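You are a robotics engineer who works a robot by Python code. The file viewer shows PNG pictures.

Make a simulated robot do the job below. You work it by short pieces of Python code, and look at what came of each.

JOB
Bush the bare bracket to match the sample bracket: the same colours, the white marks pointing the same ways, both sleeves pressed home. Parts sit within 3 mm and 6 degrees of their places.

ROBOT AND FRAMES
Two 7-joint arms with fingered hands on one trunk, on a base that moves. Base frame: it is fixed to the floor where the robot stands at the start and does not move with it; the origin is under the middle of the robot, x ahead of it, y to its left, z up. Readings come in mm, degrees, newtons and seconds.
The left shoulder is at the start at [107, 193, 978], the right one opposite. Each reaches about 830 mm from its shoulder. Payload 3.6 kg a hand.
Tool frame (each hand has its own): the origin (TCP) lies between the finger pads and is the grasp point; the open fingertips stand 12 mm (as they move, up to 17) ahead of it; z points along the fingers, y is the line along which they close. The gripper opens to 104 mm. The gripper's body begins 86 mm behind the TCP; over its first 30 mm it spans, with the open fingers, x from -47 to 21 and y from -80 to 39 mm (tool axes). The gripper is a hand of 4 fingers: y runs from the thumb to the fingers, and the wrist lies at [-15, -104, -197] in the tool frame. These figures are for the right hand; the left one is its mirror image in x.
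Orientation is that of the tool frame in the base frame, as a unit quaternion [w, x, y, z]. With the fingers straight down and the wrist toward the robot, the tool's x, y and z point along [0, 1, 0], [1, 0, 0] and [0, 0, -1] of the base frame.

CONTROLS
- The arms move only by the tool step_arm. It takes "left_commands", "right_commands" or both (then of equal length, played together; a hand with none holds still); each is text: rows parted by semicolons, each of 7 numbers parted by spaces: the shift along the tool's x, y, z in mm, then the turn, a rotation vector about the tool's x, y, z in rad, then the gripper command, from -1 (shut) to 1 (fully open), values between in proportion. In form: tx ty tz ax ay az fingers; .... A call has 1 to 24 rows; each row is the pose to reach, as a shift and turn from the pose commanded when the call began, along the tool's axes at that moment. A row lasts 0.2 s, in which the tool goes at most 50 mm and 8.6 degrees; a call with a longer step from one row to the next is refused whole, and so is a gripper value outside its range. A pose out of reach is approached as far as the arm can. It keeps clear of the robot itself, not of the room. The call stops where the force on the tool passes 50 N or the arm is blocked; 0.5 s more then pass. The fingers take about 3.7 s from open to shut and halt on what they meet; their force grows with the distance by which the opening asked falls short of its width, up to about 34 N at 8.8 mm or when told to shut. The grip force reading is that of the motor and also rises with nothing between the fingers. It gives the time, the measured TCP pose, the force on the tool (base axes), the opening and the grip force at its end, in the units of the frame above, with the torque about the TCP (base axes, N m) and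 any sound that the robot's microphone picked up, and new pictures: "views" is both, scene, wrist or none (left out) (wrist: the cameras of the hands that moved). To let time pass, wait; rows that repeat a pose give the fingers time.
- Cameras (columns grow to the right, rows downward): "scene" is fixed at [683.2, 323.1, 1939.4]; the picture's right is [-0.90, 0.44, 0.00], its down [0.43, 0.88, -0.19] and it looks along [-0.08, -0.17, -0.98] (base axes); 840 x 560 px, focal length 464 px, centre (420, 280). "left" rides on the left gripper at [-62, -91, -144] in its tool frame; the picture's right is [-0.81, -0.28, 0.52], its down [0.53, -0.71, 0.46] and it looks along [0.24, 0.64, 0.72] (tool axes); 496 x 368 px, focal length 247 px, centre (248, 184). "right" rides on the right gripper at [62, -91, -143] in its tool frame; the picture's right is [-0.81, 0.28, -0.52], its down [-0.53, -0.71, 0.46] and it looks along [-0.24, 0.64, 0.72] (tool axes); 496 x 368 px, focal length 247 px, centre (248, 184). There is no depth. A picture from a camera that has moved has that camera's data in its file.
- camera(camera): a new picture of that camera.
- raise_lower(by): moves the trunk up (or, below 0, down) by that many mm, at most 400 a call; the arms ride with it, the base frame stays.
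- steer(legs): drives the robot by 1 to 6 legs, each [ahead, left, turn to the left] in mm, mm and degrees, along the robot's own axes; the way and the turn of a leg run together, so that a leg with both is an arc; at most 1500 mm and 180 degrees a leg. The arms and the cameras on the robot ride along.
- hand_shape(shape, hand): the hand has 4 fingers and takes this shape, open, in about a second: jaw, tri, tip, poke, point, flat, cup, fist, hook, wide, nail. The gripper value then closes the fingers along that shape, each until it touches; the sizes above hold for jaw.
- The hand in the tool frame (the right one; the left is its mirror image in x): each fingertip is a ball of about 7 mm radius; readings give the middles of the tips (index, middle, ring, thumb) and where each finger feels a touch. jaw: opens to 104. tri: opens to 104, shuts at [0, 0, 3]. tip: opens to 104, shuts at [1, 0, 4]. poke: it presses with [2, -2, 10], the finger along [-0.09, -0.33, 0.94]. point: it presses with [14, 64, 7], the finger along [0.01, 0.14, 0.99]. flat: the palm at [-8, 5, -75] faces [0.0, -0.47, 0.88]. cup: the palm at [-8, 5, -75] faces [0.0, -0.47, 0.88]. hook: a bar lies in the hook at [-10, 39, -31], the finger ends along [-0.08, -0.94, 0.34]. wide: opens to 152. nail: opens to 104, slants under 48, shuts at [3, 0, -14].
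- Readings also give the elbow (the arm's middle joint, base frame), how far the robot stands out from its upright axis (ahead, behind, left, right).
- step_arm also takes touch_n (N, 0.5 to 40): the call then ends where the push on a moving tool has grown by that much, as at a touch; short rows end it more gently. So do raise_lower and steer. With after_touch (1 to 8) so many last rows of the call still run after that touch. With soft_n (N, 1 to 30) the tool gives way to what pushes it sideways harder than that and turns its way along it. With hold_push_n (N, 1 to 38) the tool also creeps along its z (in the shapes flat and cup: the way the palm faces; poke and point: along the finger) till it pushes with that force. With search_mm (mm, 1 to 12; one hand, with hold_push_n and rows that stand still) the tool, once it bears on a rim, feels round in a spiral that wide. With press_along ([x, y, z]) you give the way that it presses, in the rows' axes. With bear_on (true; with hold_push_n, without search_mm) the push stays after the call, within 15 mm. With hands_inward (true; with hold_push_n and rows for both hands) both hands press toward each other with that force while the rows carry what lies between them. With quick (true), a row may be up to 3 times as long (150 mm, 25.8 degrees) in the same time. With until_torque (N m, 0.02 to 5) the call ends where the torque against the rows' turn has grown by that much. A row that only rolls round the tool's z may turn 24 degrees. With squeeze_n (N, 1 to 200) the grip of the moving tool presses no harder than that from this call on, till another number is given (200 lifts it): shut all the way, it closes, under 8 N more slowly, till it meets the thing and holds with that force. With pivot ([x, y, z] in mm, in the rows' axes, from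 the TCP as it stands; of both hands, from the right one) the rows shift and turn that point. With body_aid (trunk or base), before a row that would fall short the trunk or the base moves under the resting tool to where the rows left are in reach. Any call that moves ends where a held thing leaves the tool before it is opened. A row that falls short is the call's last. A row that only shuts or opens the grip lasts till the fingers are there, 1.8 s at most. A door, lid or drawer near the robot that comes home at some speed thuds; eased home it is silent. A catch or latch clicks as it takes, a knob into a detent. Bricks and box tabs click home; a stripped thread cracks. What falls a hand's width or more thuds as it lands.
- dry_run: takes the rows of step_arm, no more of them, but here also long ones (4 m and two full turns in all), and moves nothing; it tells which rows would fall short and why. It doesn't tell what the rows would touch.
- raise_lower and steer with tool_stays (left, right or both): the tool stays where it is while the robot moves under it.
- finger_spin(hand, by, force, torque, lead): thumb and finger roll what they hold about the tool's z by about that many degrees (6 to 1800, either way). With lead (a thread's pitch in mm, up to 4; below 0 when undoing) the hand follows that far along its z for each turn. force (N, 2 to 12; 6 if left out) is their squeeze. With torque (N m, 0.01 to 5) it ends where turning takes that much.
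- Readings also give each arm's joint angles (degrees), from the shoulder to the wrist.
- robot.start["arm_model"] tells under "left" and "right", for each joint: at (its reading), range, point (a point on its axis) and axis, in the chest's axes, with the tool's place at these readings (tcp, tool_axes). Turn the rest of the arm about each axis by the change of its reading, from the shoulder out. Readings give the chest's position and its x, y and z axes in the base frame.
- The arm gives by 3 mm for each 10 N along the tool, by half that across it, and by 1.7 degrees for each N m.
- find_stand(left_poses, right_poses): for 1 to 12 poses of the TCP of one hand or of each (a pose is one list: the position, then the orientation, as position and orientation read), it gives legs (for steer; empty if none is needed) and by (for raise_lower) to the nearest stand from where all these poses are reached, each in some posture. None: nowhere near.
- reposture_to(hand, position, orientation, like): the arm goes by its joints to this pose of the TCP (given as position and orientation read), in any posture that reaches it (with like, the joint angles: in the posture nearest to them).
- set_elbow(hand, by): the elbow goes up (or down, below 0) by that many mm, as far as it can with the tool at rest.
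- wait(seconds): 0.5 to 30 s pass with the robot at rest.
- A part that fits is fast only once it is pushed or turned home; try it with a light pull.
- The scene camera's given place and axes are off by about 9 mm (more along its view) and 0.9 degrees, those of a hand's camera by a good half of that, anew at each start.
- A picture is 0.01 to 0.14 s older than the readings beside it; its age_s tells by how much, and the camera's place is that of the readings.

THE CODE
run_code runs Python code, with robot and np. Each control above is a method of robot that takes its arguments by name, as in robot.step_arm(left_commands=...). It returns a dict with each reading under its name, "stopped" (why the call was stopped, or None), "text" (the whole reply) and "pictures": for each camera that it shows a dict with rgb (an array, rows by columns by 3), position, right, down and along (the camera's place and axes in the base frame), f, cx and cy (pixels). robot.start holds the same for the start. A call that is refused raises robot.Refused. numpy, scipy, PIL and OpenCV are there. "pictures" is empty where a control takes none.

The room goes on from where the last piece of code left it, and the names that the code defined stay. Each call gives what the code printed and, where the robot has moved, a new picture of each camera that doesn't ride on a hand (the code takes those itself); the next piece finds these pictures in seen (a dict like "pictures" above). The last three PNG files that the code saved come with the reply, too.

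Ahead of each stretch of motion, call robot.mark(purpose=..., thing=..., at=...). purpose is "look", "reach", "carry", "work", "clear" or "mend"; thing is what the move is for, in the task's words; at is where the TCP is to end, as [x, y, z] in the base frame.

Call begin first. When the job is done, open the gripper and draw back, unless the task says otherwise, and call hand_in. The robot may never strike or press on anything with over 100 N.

Request:
begin()

```text
The code runs in /workdir/runs/start0.
time: 0.0
left_position: [545.6, 248.8, 1112.8]
left_orientation: [-0.001, 0.707, 0.707, 0.0]
left_contact_force: [0.4, -0.5, -0.5]
left_wrist_torque: [0.02, 0.0, 0.02]
left_finger_gap: 103.5
left_finger_force: 0.0
left_shape: jaw
left_fingertips: [[-5.9, 58.6, 3.2], [10.9, 59.0, 3.6], [27.6, 59.6, 0.2], [0.0, -58.7, 1.8]]
left_joint angles: [149.3, 44.2, -51.6, 86.7, 75.2, -115.2, 35.2]
left_elbow: [323.5, 393.1, 1076.5]
right_position: [498.5, -194.9, 1184.8]
right_orientation: [0.001, 0.708, 0.706, 0.0]
right_contact_force: [0.6, 0.6, -0.1]
right_wrist_torque: [-0.02, 0.01, 0.0]
right_finger_gap: 103.8
right_finger_force: 0.1
right_shape: jaw
right_fingertips: [[6.3, 57.8, 3.4], [-10.2, 59.3, 4.0], [-28.3, 57.7, -0.8], [-0.1, -59.2, 2.1]]
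right_joint angles: [169.6, 38.4, -67.0, 80.6, -91.5, 115.2, -137.6]
right_elbow: [297.1, -365.6, 1156.5]
trunk travel left (down, up): [-207.0, 330.0]
robot x, y, heading: [-1.7, 4.2, 0.1]
stands out: [621.0, 296.0, 471.0, 441.0]
chest position: [90.4, -0.6, 993.2]
chest axes: [[0.7762, 0.0, -0.6305], [0.0, 1.0, 0.0], [0.6305, 0.0, 0.7762]]
at 0 s; pictures: scene
```

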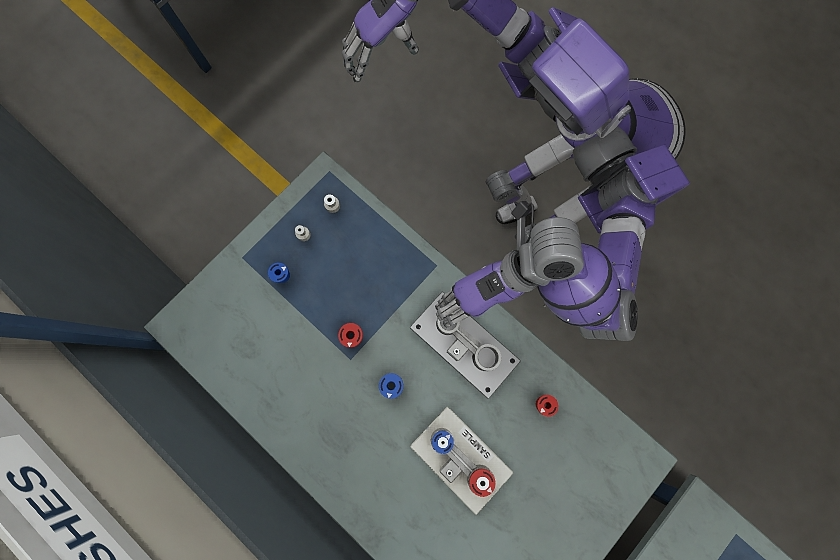

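```python
from PIL import Image
import json
print(robot.start.keys())
print(robot.start['arm_model'])
P={}
for c in ['scene','left','right']:
    r=robot.camera(camera=c)
    P[c]=r['pictures'][c]
    print(c,{k:v for k,v in P[c].items() if k!='rgb'})
im=Image.fromarray(P['scene']['rgb'])
im.crop((230,150,590,530)).resize((1440,1520),Image.LANCZOS).save('s.png')
Image.fromarray(P['left']['rgb']).resize((1488,1104),Image.LANCZOS).save('l.png')
Image.fromarray(P['right']['rgb']).resize((1488,1104),Image.LANCZOS).save('r.png')
```

```text
dict_keys(['stopped', 'text', 'time', 'left_position', 'left_orientation', 'left_contact_force', 'left_wrist_torque', 'left_finger_gap', 'left_finger_force', 'left_shape', 'left_fingertips', 'left_joint angles', 'left_elbow', 'right_position', 'right_orientation', 'right_contact_force', 'right_wrist_torque', 'right_finger_gap', 'right_finger_force', 'right_shape', 'right_fingertips', 'right_joint angles', 'right_elbow', 'trunk travel left (down, up)', 'robot x, y, heading', 'stands out', 'chest position', 'chest axes', 'pictures', 'arm_model'])
{'left': {'at': [149.34, 44.16, -51.58, 86.72, 75.18, -115.17, 35.16], 'range': [[-66.0, 170.0], [-23.0, 147.0], [-147.0, 147.0], [2.0, 144.0], [-164.0, 164.0], [-115.0, 115.0], [-172.0, 172.0]], 'point': [[20.0, 124.6, 0.0], [20.0, 192.6, 0.0], [54.2, 257.8, 57.8], [126.7, 393.6, 215.5], [116.1, 366.8, 307.7], [70.1, 264.7, 468.4], [123.5, 264.7, 455.2]], 'axis': [[0.0, -1.0, 0.0], [-0.8602, 0.0, 0.51], [-0.3659, -0.6967, -0.6171], [0.8947, -0.4458, -0.0272], [0.2348, 0.5212, -0.8205], [-0.1385, -0.8175, -0.559], [-0.9706, 0.0, 0.2406]], 'slides': [False, False, False, False, False, False, False], 'tcp': [275.6, 249.7, 381.1], 'tool_axes': [[0.0, 1.0, 0.0], [0.7763, 0.0, 0.6304], [0.6304, 0.0, -0.7763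]]}, 'right': {'at': [169.6, 38.38, -67.04, 80.56, -91.46, 115.16, -137.62], 'range': [[-66.0, 170.0], [-23.0, 147.0], [-147.0, 147.0], [2.0, 144.0], [-164.0, 164.0], [-115.0, 115.0], [-172.0, 172.0]], 'point': [[20.0, -124.6, 0.0], [20.0, -192.6, 0.0], [33.2, -250.7, 72.2], [56.0, -365.3, 259.0], [38.0, -330.4, 347.3], [-11.6, -210.9, 494.3], [41.8, -210.8, 481.2]], 'axis': [[0.0, -1.0, 0.0], [0.9836, 0.0, -0.1806], [0.1416, -0.6209, 0.771], [-0.9494, -0.3058, -0.072], [-0.2534, 0.6102, 0.7506], [-0.1614, 0.7384, -0.6547], [0.971, 0.0004, -0.2389]], 'slides': [False, False, False, False, False, False, False], 'tcp': [194.0, -195.8, 407.4], 'tool_axes': [[-0.0005, 1.0, -0.0002], [0.7752, 0.0005, 0.6317], [0.6317, 0.0001, -0.7752]]}}
scene {'position': array([ 683.2,  323.1, 1939.4]), 'right': array([-0.8969,  0.4422,  0.    ]), 'down': array([ 0.4343,  0.881 , -0.1876]), 'along': array([-0.0829, -0.1683, -0.9822]), 'f': 464.5, 'cx': 420.0, 'cy': 280.0, 'age_s': 0.086}
left {'position': array([ 454.4,  186.5, 1256.5]), 'right': array([-0.274 , -0.8105, -0.5178]), 'down': array([-0.7126,  0.5326, -0.4566]), 'along': array([ 0.6458,  0.2438, -0.7235]), 'f': 246.8, 'cx': 248.0, 'cy': 184.0, 'age_s': 0.1}
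right {'position': array([ 407.5, -133.1, 1327.7]), 'right': array([ 0.2756, -0.8103,  0.5173]), 'down': array([-0.7121, -0.5335, -0.4564]), 'along': array([ 0.6457, -0.2426, -0.724 ]), 'f': 246.8, 'cx': 248.0, 'cy': 184.0, 'age_s': 0.096}
at 0 s; pictures: s.png, l.png, r.png
```

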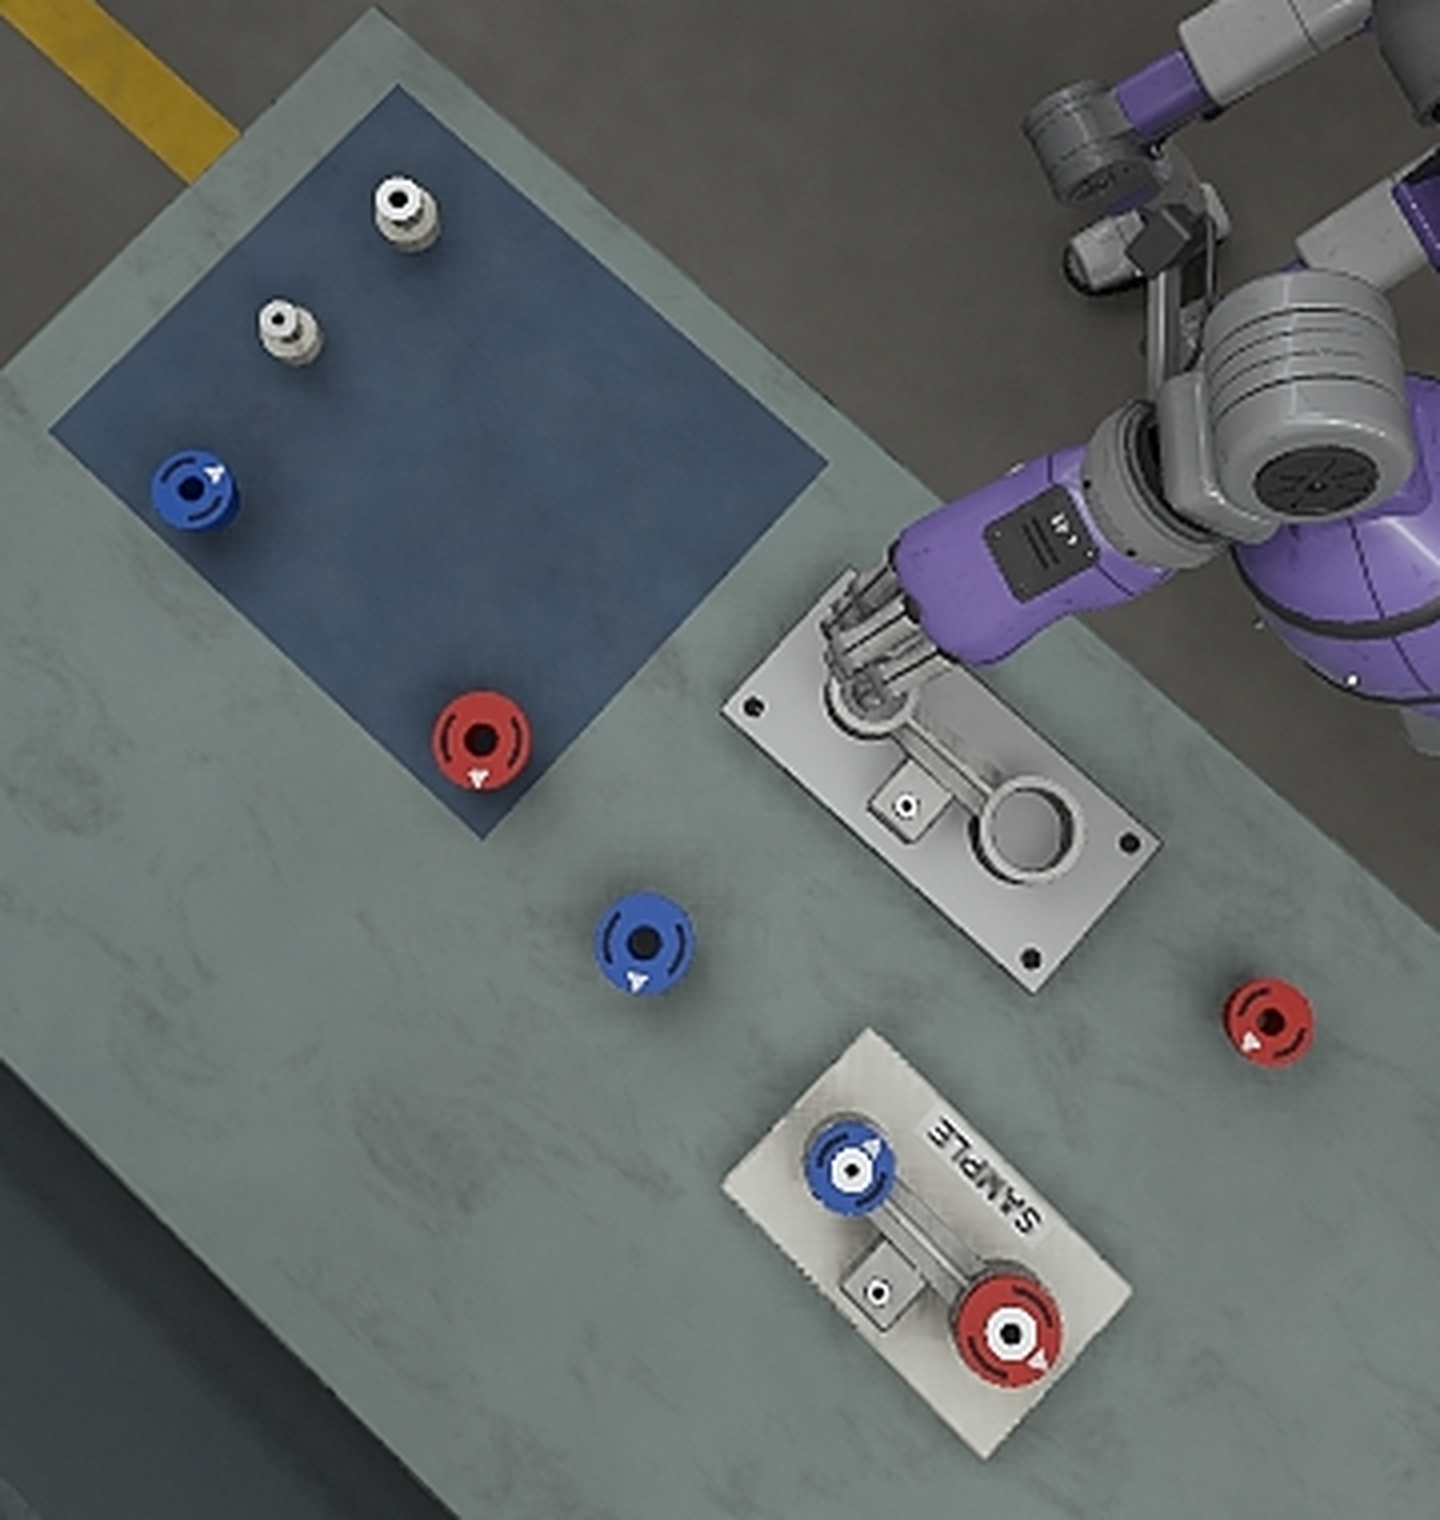

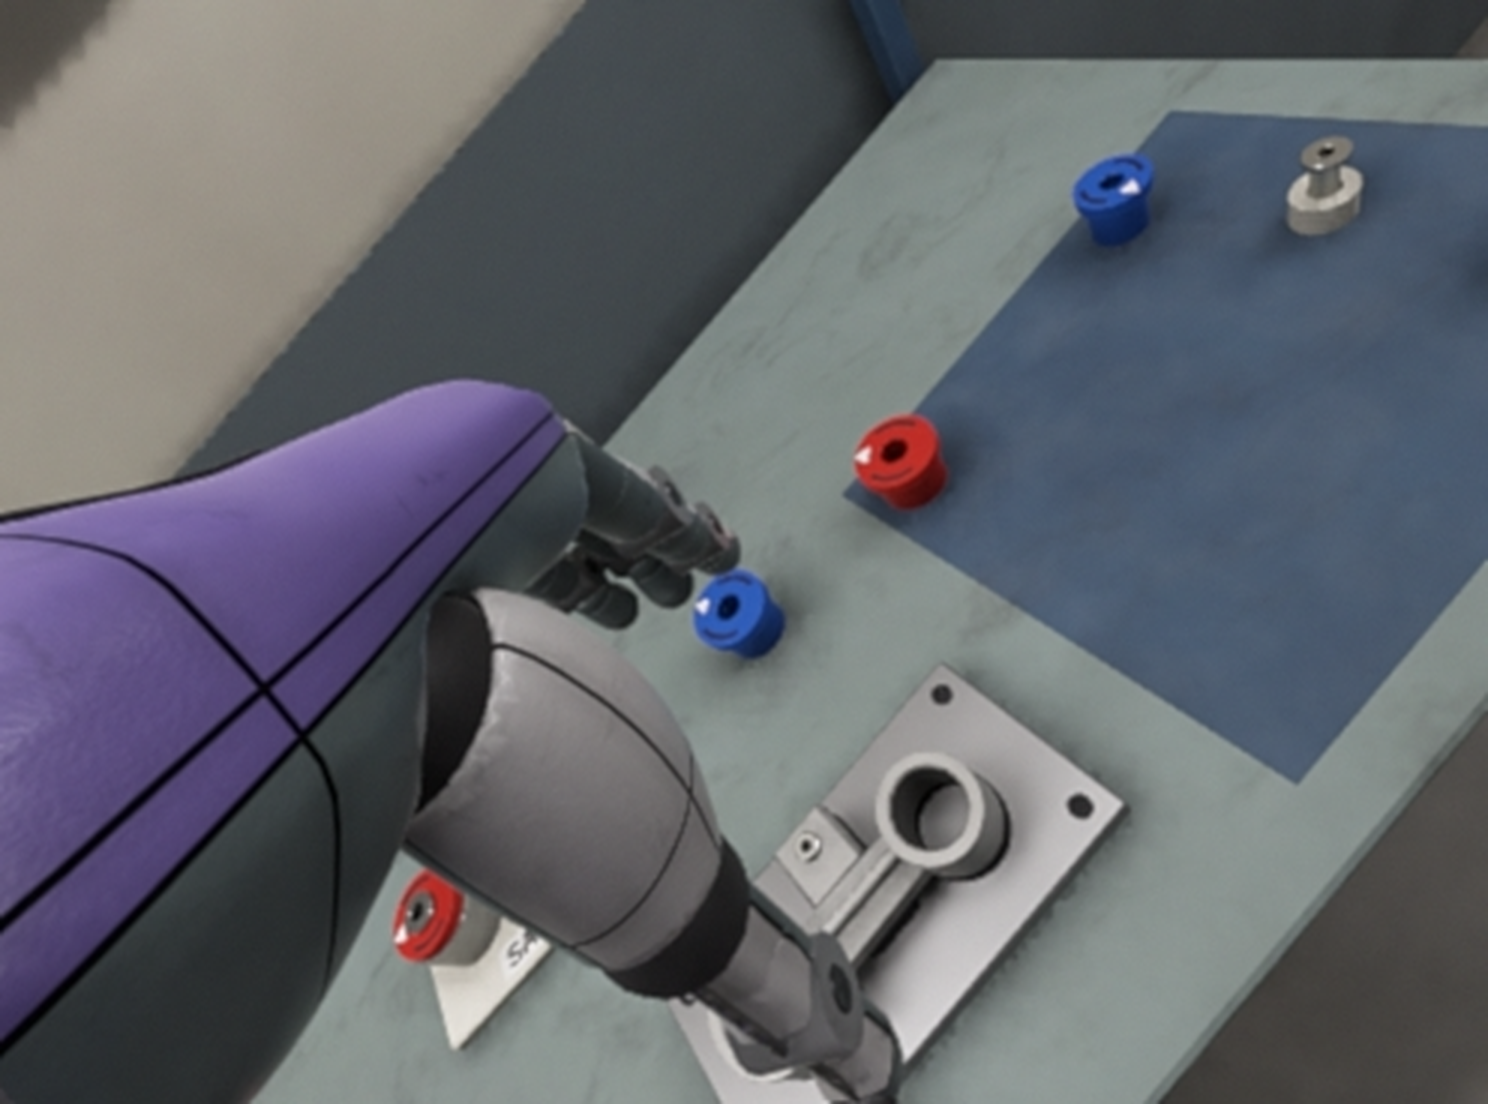

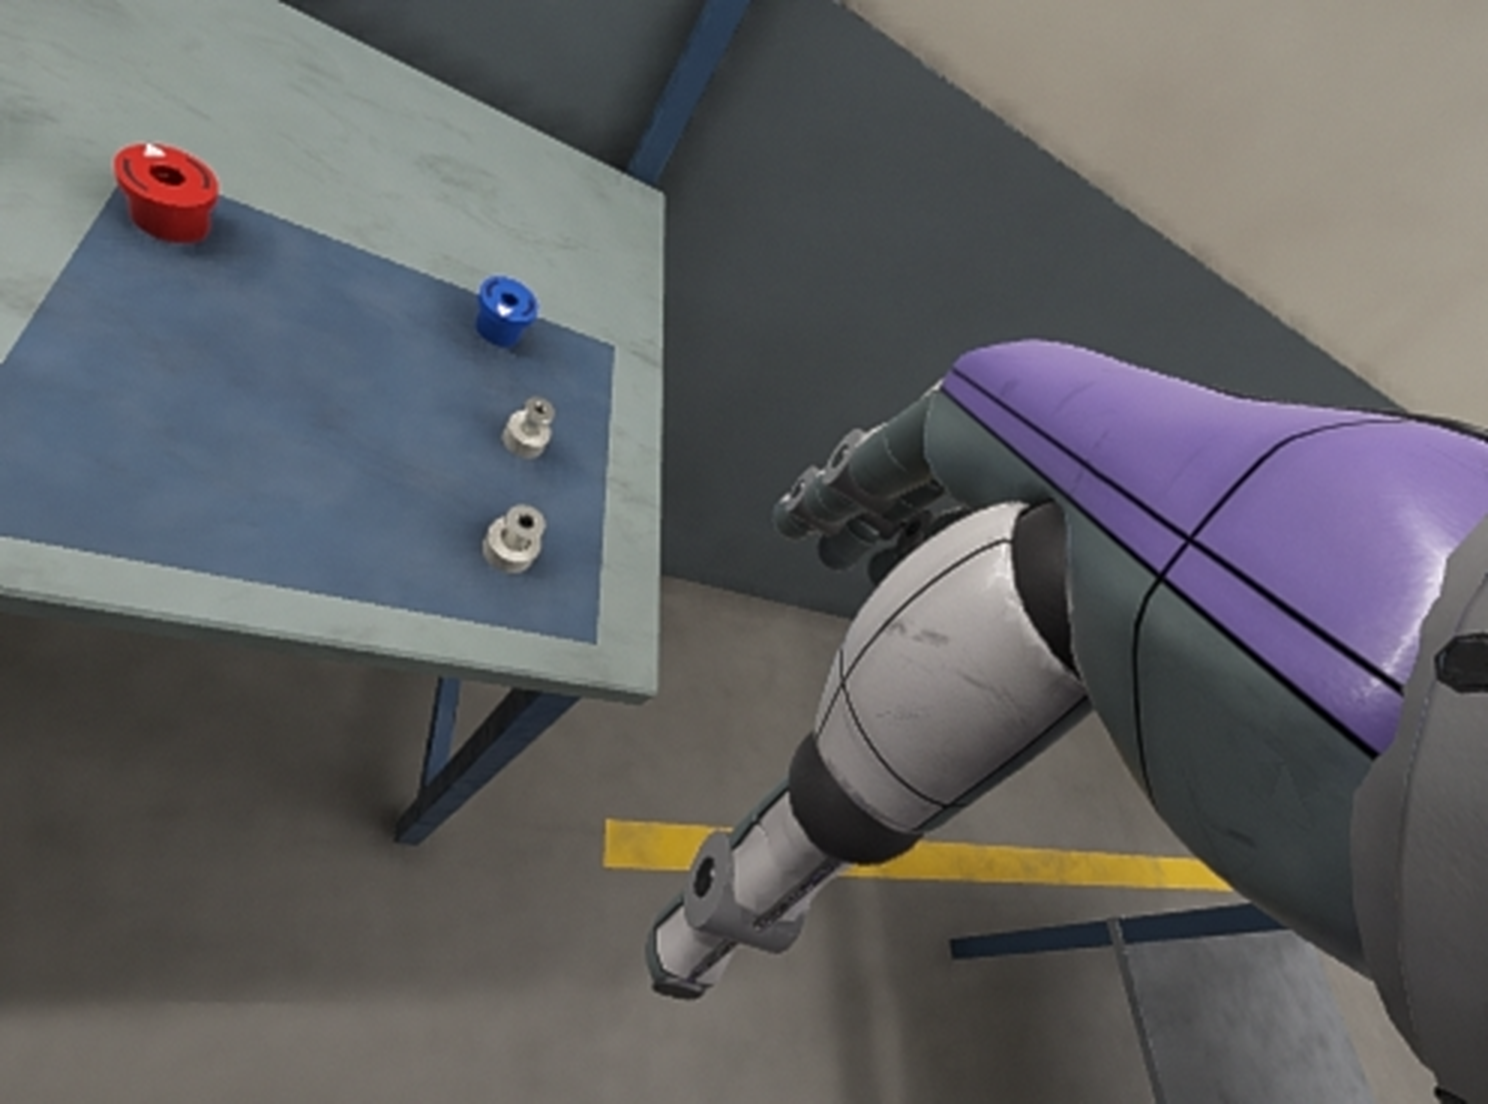

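```python
import cv2
from scipy.spatial.transform import Rotation as Rot
from scipy.optimize import least_squares
np.set_printoptions(precision=2,suppress=True,linewidth=150)
def snap(c,n=6):
    ps=[robot.camera(camera=c)['pictures'][c] for i in range(n)]
    p=dict(ps[-1]); p['img']=np.mean([q['rgb'].astype(float) for q in ps],0)
    p['sd']=np.std([q['rgb'].astype(float) for q in ps],0).mean()
    return p
S0=snap('scene',10);L0=snap('left',8);R0=snap('right',8)
print(S0['sd'],L0['sd'],R0['sd'])
def ray(p,u,v):
    d=p['along']+p['right']*(u-p['cx'])/p['f']+p['down']*(v-p['cy'])/p['f']
    return np.array(p['position'],float),d/np.linalg.norm(d)
def proj(p,X):
    d=np.array(X,float)-p['position']
    z=d@p['along']
    return np.stack([p['cx']+p['f']*(d@p['right'])/z,p['cy']+p['f']*(d@p['down'])/z],-1)
def onz(p,u,v,z):
    o,d=ray(p,u,v); return o+d*(z-o[2])/d[2]
def tri(obs):
    A=np.zeros((3,3));b=np.zeros(3)
    for p,u,v in obs:
        o,d=ray(p,u,v);M=np.eye(3)-np.outer(d,d);A+=M;b+=M@o
    X=np.linalg.solve(A,b)
    return X,[ (proj(p,X)-[u,v]).round(1) for p,u,v in obs]
s=lambda x,y:(S0,230+x/4,150+y/4)
l=lambda x,y:(L0,x/3,y/3)
rr=lambda x,y:(R0,x/3,y/3)
pts={'A':[s(398,85),rr(597,643)],'B':[s(49,431),l(1171,111),rr(615,347)],'C':[s(483,839),l(843,494)],'D':[s(828,463),l(1298,783)],
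'redL':[s(481,740),l(895,451),rr(168,175)],'blueS':[s(192,488),l(1112,181),rr(508,299)],'slS':[s(278,319),l(1326,152),rr(540,409)],'slL':[s(398,199),rr(526,521)],
'blueL':[s(644,942),l(729,606)],'h1':[s(753,707),l(941,694)],'lug':[s(906,805),l(806,846)]}
for k,o in pts.items(): print(k,*tri(o))
def crop(p,box,k,name=None,g=1.0):
    im=Image.fromarray(np.clip(255*(p['img']/255)**g,0,255).astype(np.uint8)).crop(box).resize(((box[2]-box[0])*k,(box[3]-box[1])*k),Image.BICUBIC)
    if name: im.save(name)
    return im
crop(S0,(405,400,520,520),11,'a.png');crop(S0,(405,285,525,405),11,'b.png');crop(L0,(200,180,400,368),7,'c.png')
```

```text
0.7057892608706383 7.21837286256179 5.521744603554751
A [ 672.87 -209.24  859.76] [array([-0.8, -0.6]), array([-1.1,  0.1])]
B [ 949.16 -102.22  854.52] [array([ 0. , -0.9]), array([-2.2, -0.5]), array([-0.4,  1.2])]
C [818.06 235.57 843.43] [array([0.6, 0.7]), array([ 0.7, -0.7])]
D [533.2  115.29 804.62] [array([0. , 0.1]), array([ 0.3, -0.1])]
redL [790.81 188.1  888.81] [array([0.4, 0.5]), array([-0.9, -2.6]), array([-1.3,  2.1])]
blueS [878.11 -17.99 893.61] [array([ 0.4, -0.5]), array([-2.1, -0.7]), array([0. , 1.4])]
slS [792.39 -88.47 898.03] [array([ 0.4, -1.1]), array([-4.1, -1.1]), array([-0.5,  1.9])]
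slL [ 702.34 -122.87  900.92] [array([-0.6, -0.4]), array([-0.7,  0.1])]
blueL [754.84 331.37 885.21] [array([1.6, 1.2]), array([ 1.3, -1.8])]
h1 [642.62 238.48 850.94] [array([1.3, 1.1]), array([ 1.5, -1.9])]
lug [588.89 329.68 893.57] [array([2.8, 1.1]), array([ 1.8, -4.2])]
at 0 s; pictures: a.png, b.png, c.png
```

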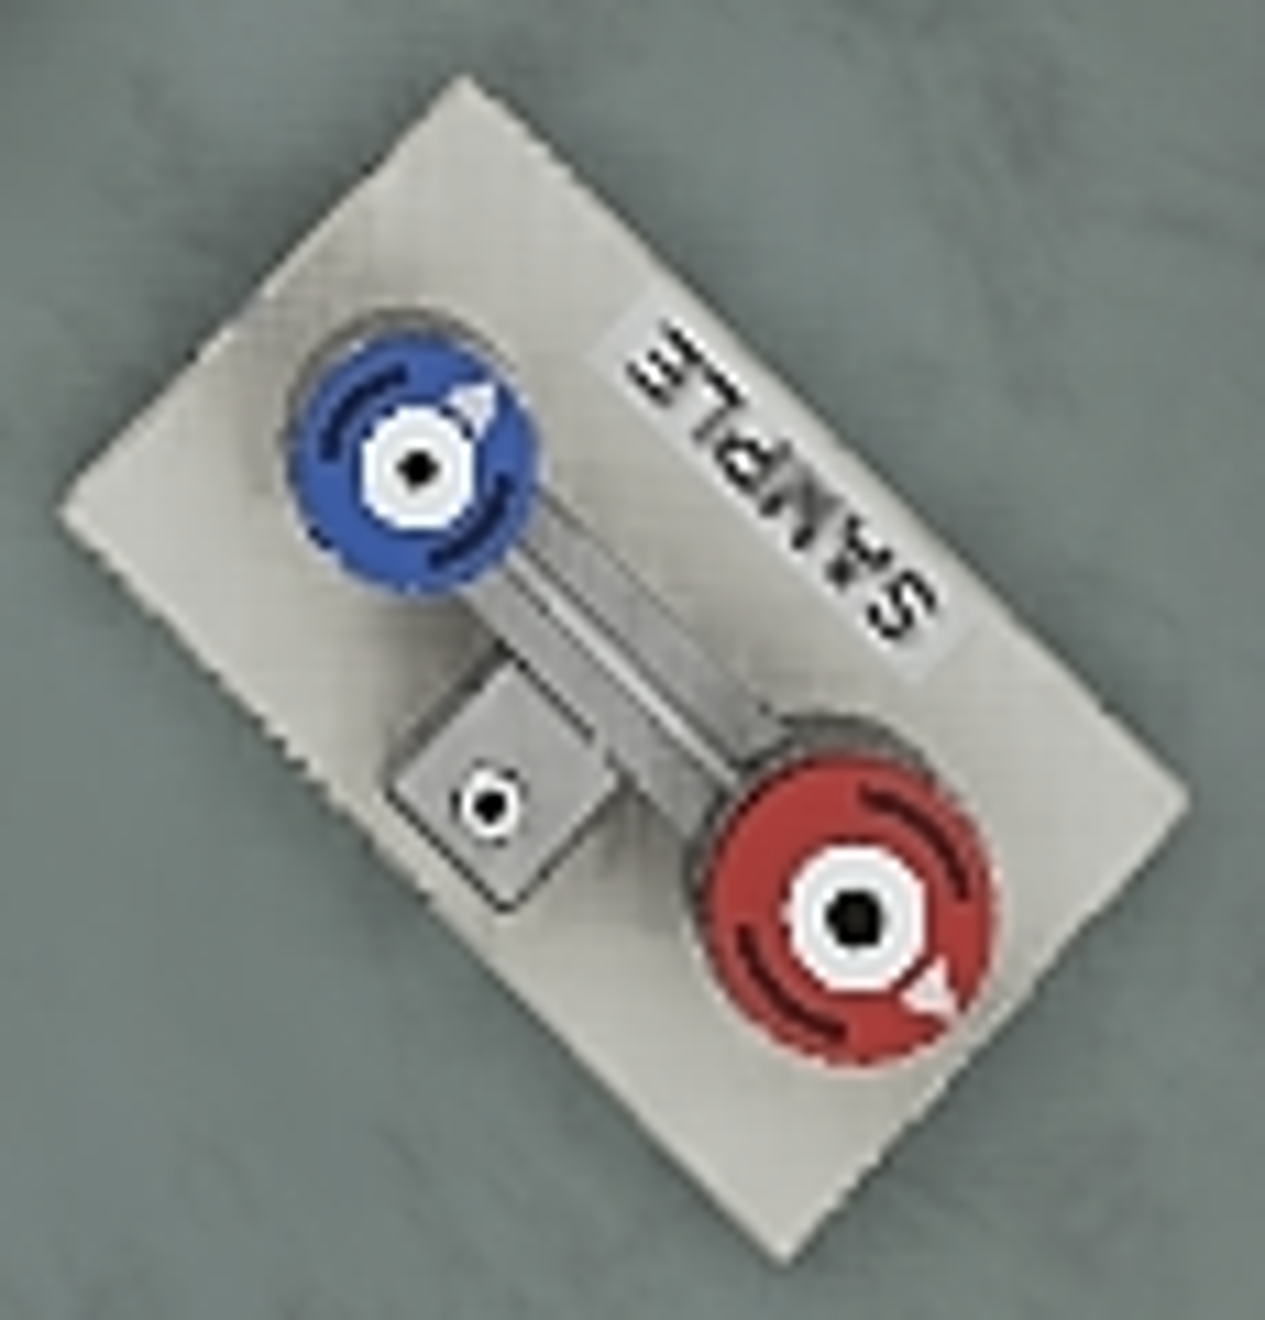

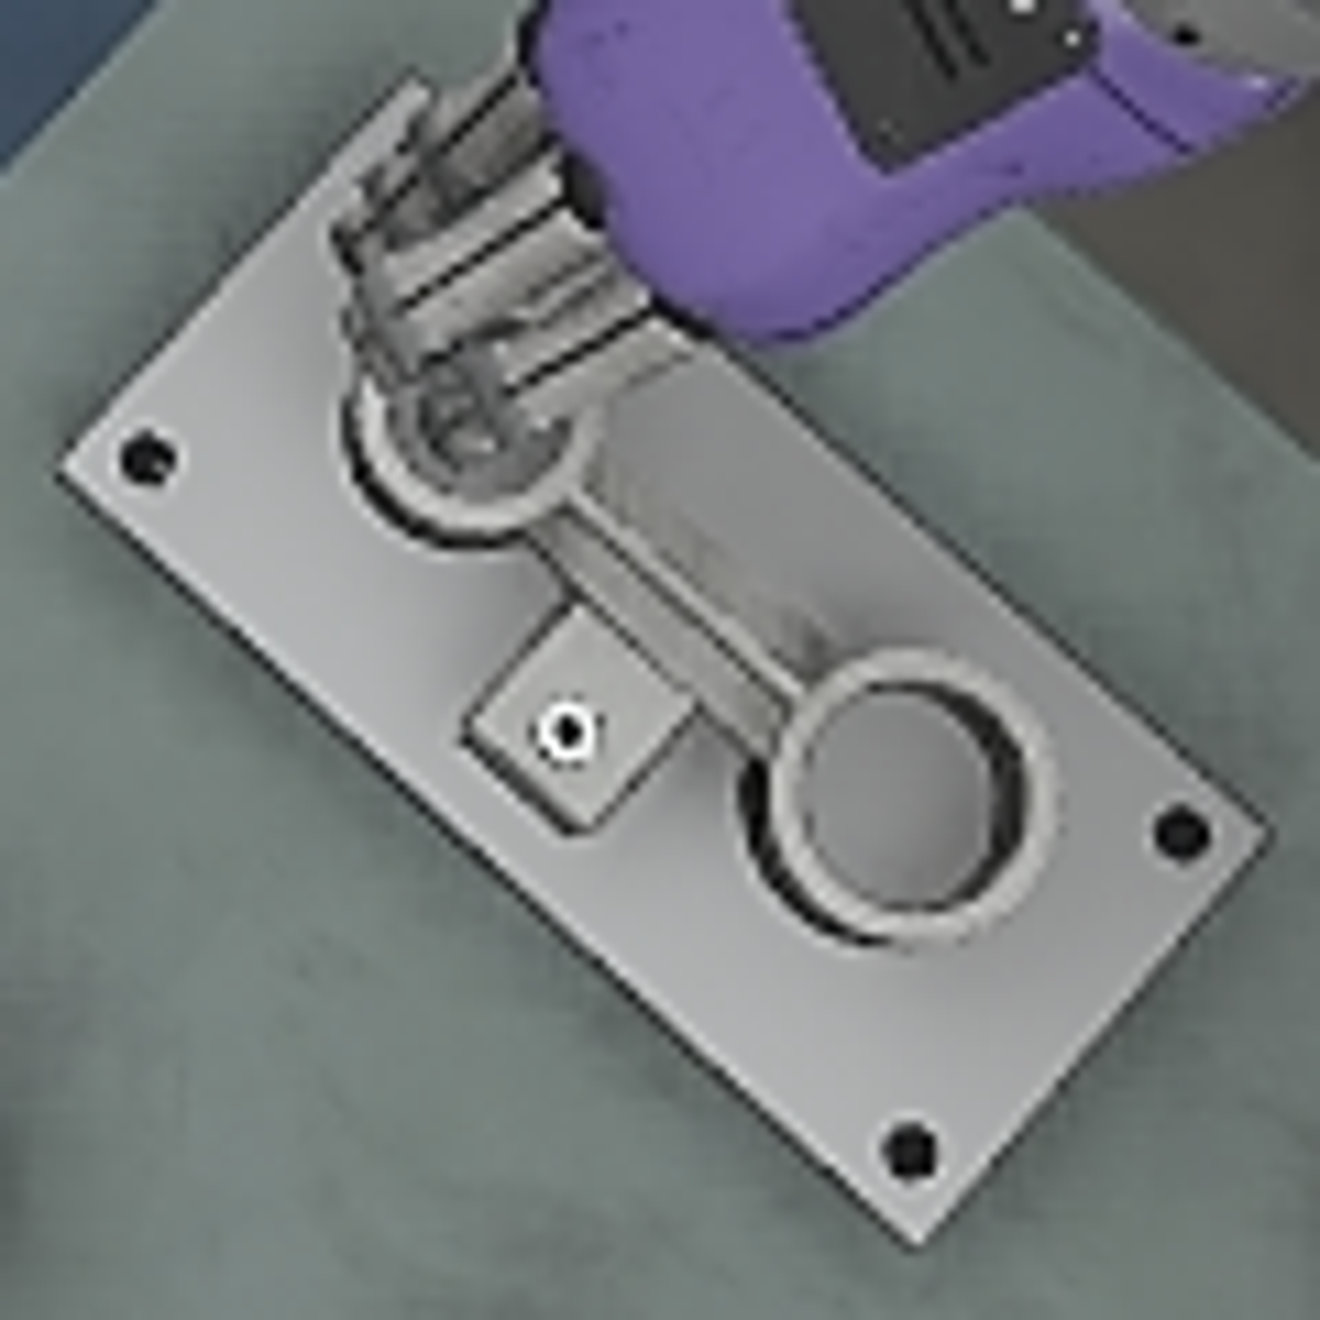

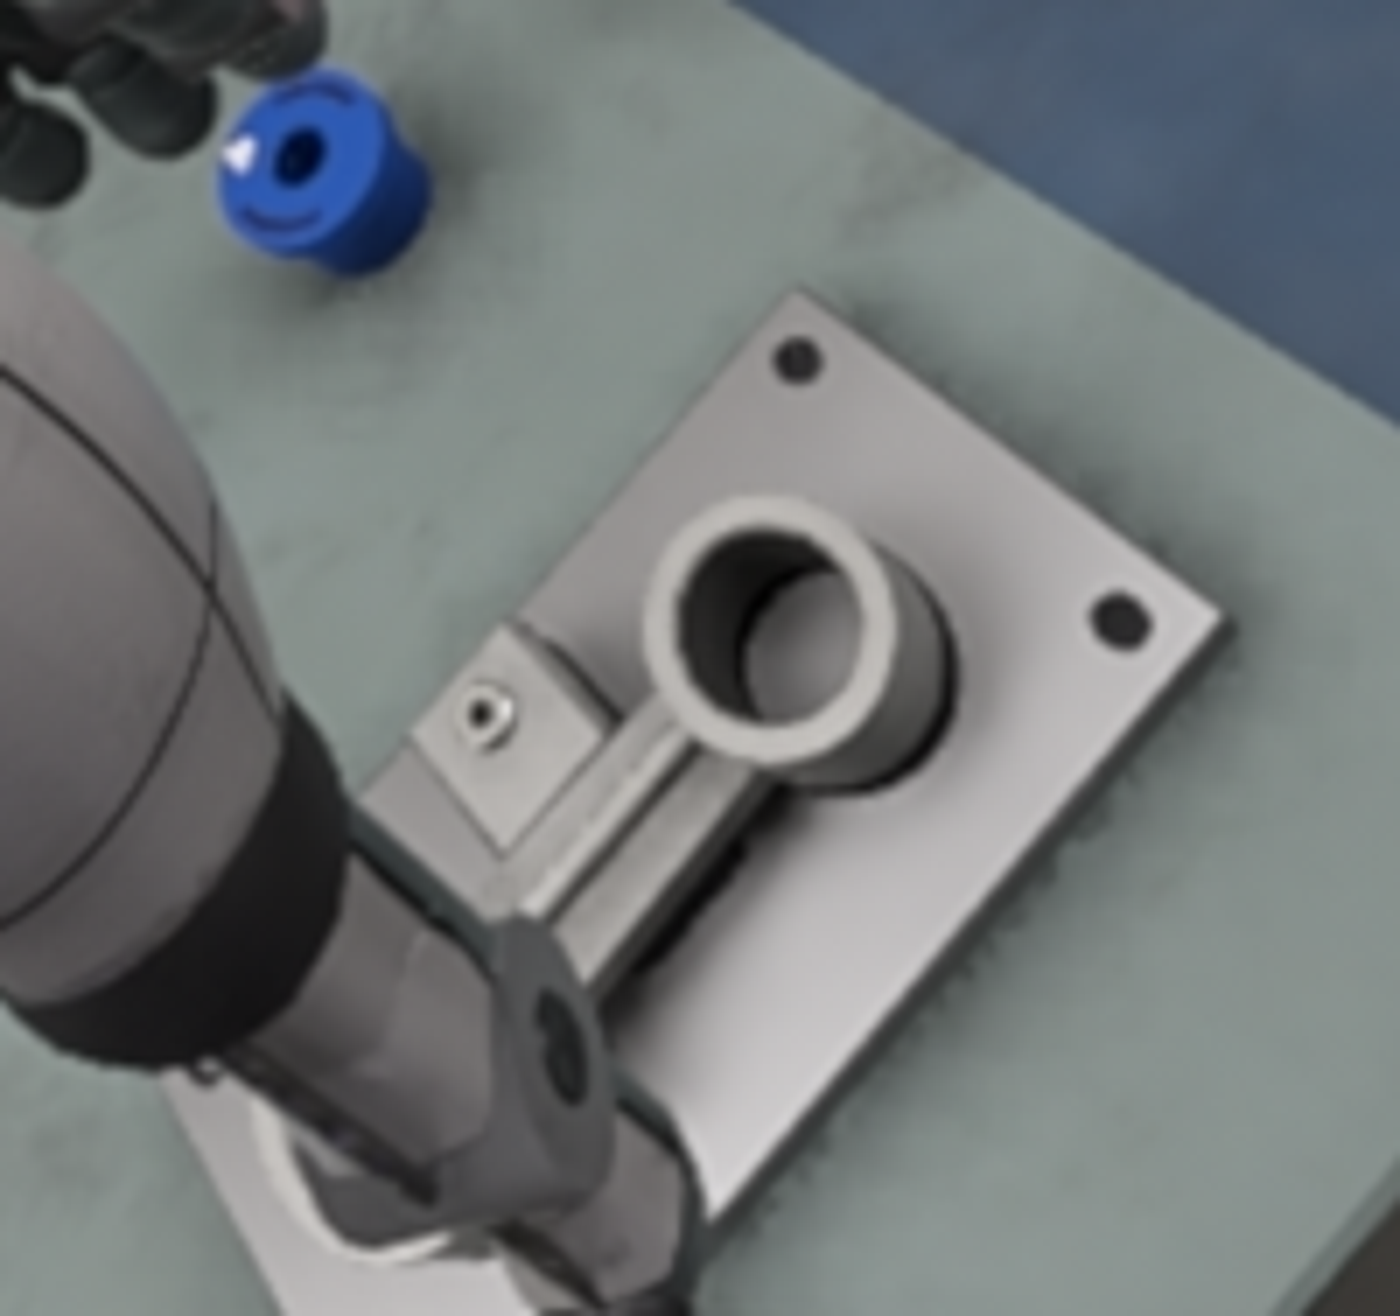

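```python
def sheet(items,name,W=60,k=8,cols=3,g=1.0):
    rows=(len(items)+cols-1)//cols
    out=Image.new('RGB',(cols*W*k,rows*W*k))
    org=[]
    for i,(p,u,v) in enumerate(items):
        x0=int(round(u-W/2));y0=int(round(v-W/2))
        out.paste(crop(p,(x0,y0,x0+W,y0+W),k,g=g),((i%cols)*W*k,(i//cols)*W*k))
        org.append((p,x0,y0))
    out.save(name)
    def back(x,y):
        i=int(y//(W*k))*cols+int(x//(W*k))
        p,x0,y0=org[i]
        return (p,x0+(x%(W*k))/k,y0+(y%(W*k))/k)
    return back
bS=sheet([s(481,740),s(192,488),s(285,330),s(405,210),s(644,942),s(1268,1022)],'a.png',W=40,k=12)
bL=sheet([l(900,461),l(1112,195),l(1326,185),rr(168,190),rr(508,310),rr(530,425),rr(516,540),l(738,610),l(940,815)],'b.png',W=50,k=9)
```

```text
at 0 s; pictures: a.png, b.png
```

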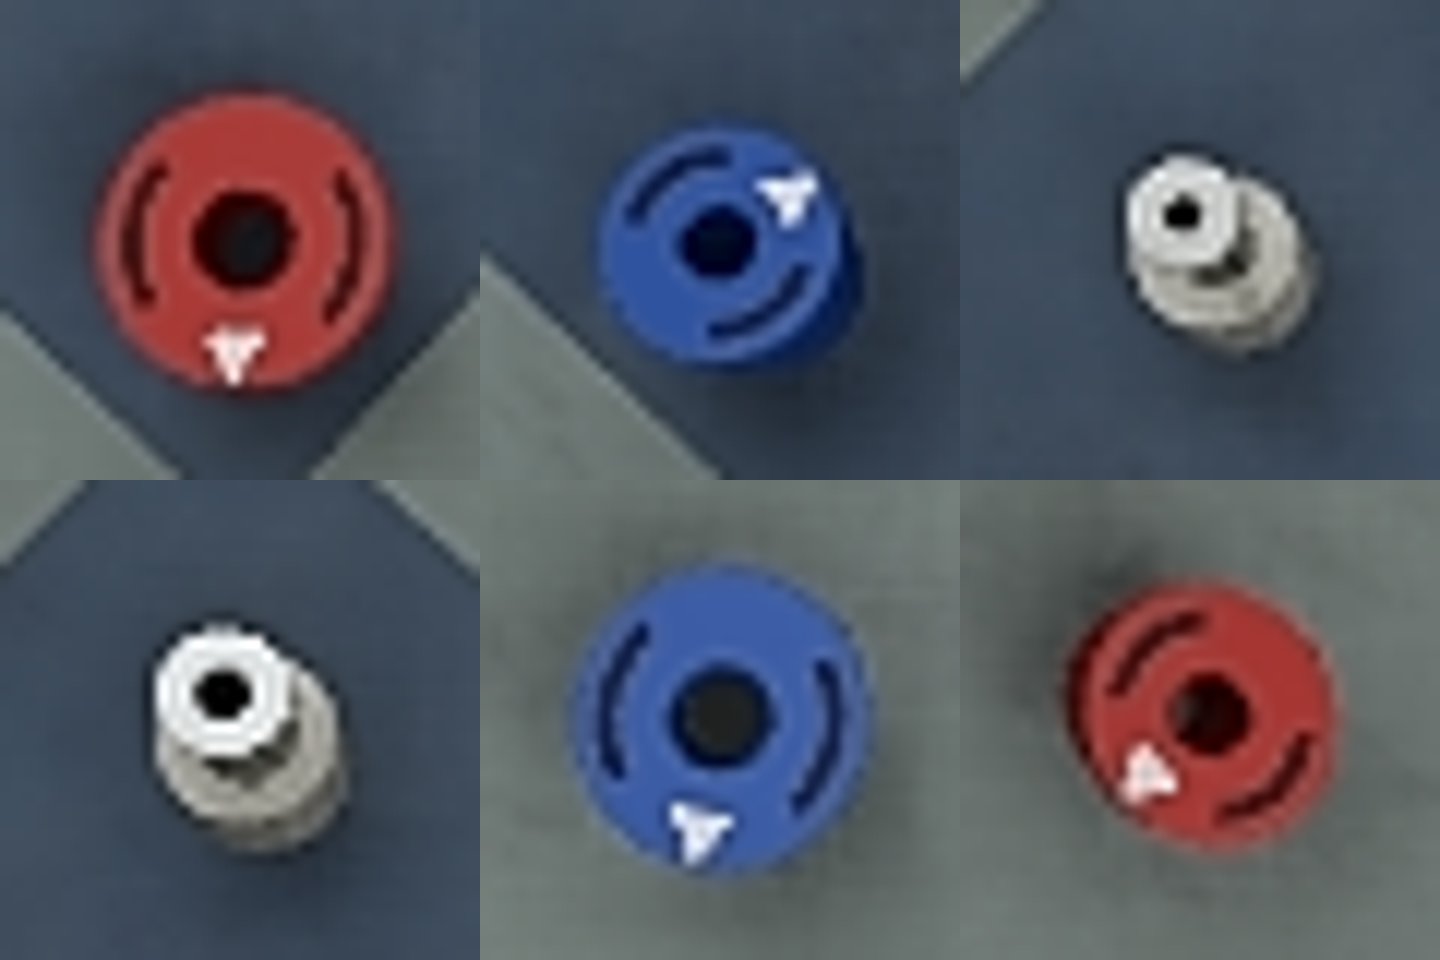

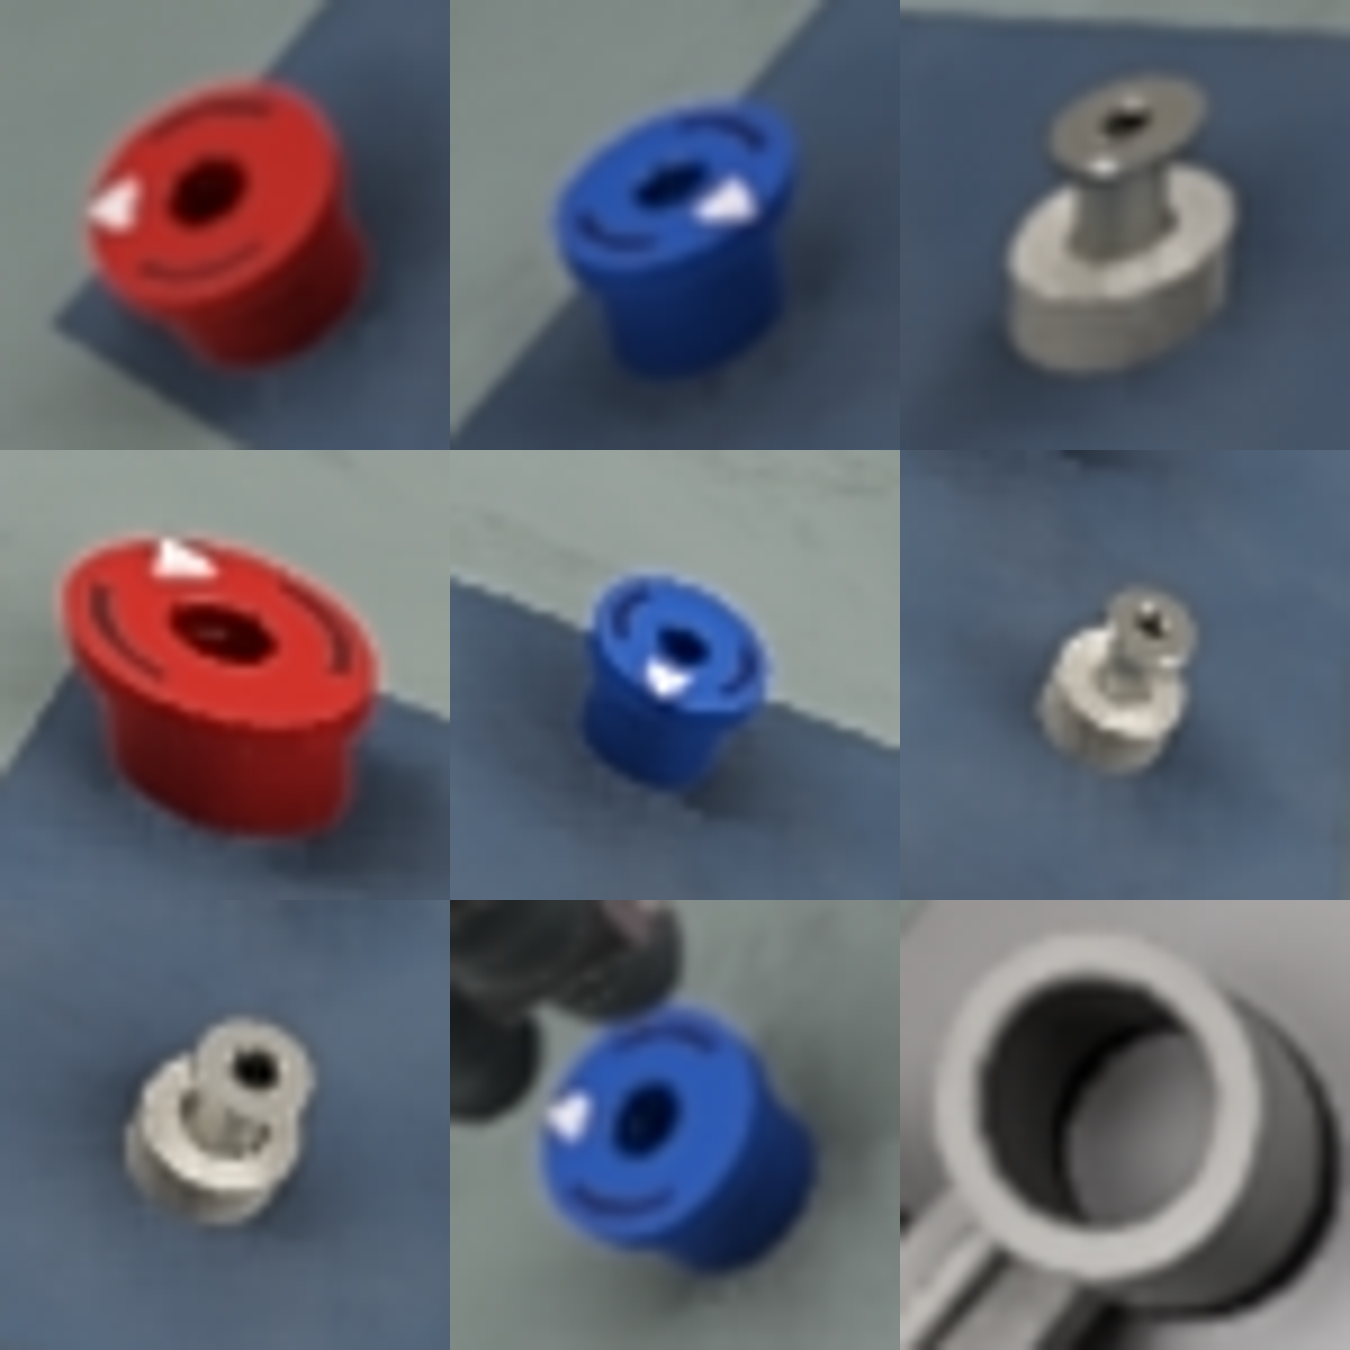

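```python
b1=sheet([s(398,85),s(49,431),s(483,839),s(828,463),(S0,323,152),(S0,145,327),s(722,710),s(852,568),
 l(1171,111),l(843,494),l(1298,783),l(936,60),l(941,680),l(1100,805),rr(597,643),rr(615,347),rr(657,693),rr(664,194),l(458,1048),l(420,915)],'a.png',W=24,k=12,cols=5,g=0.8)
```

```text
at 0 s; pictures: a.png
```

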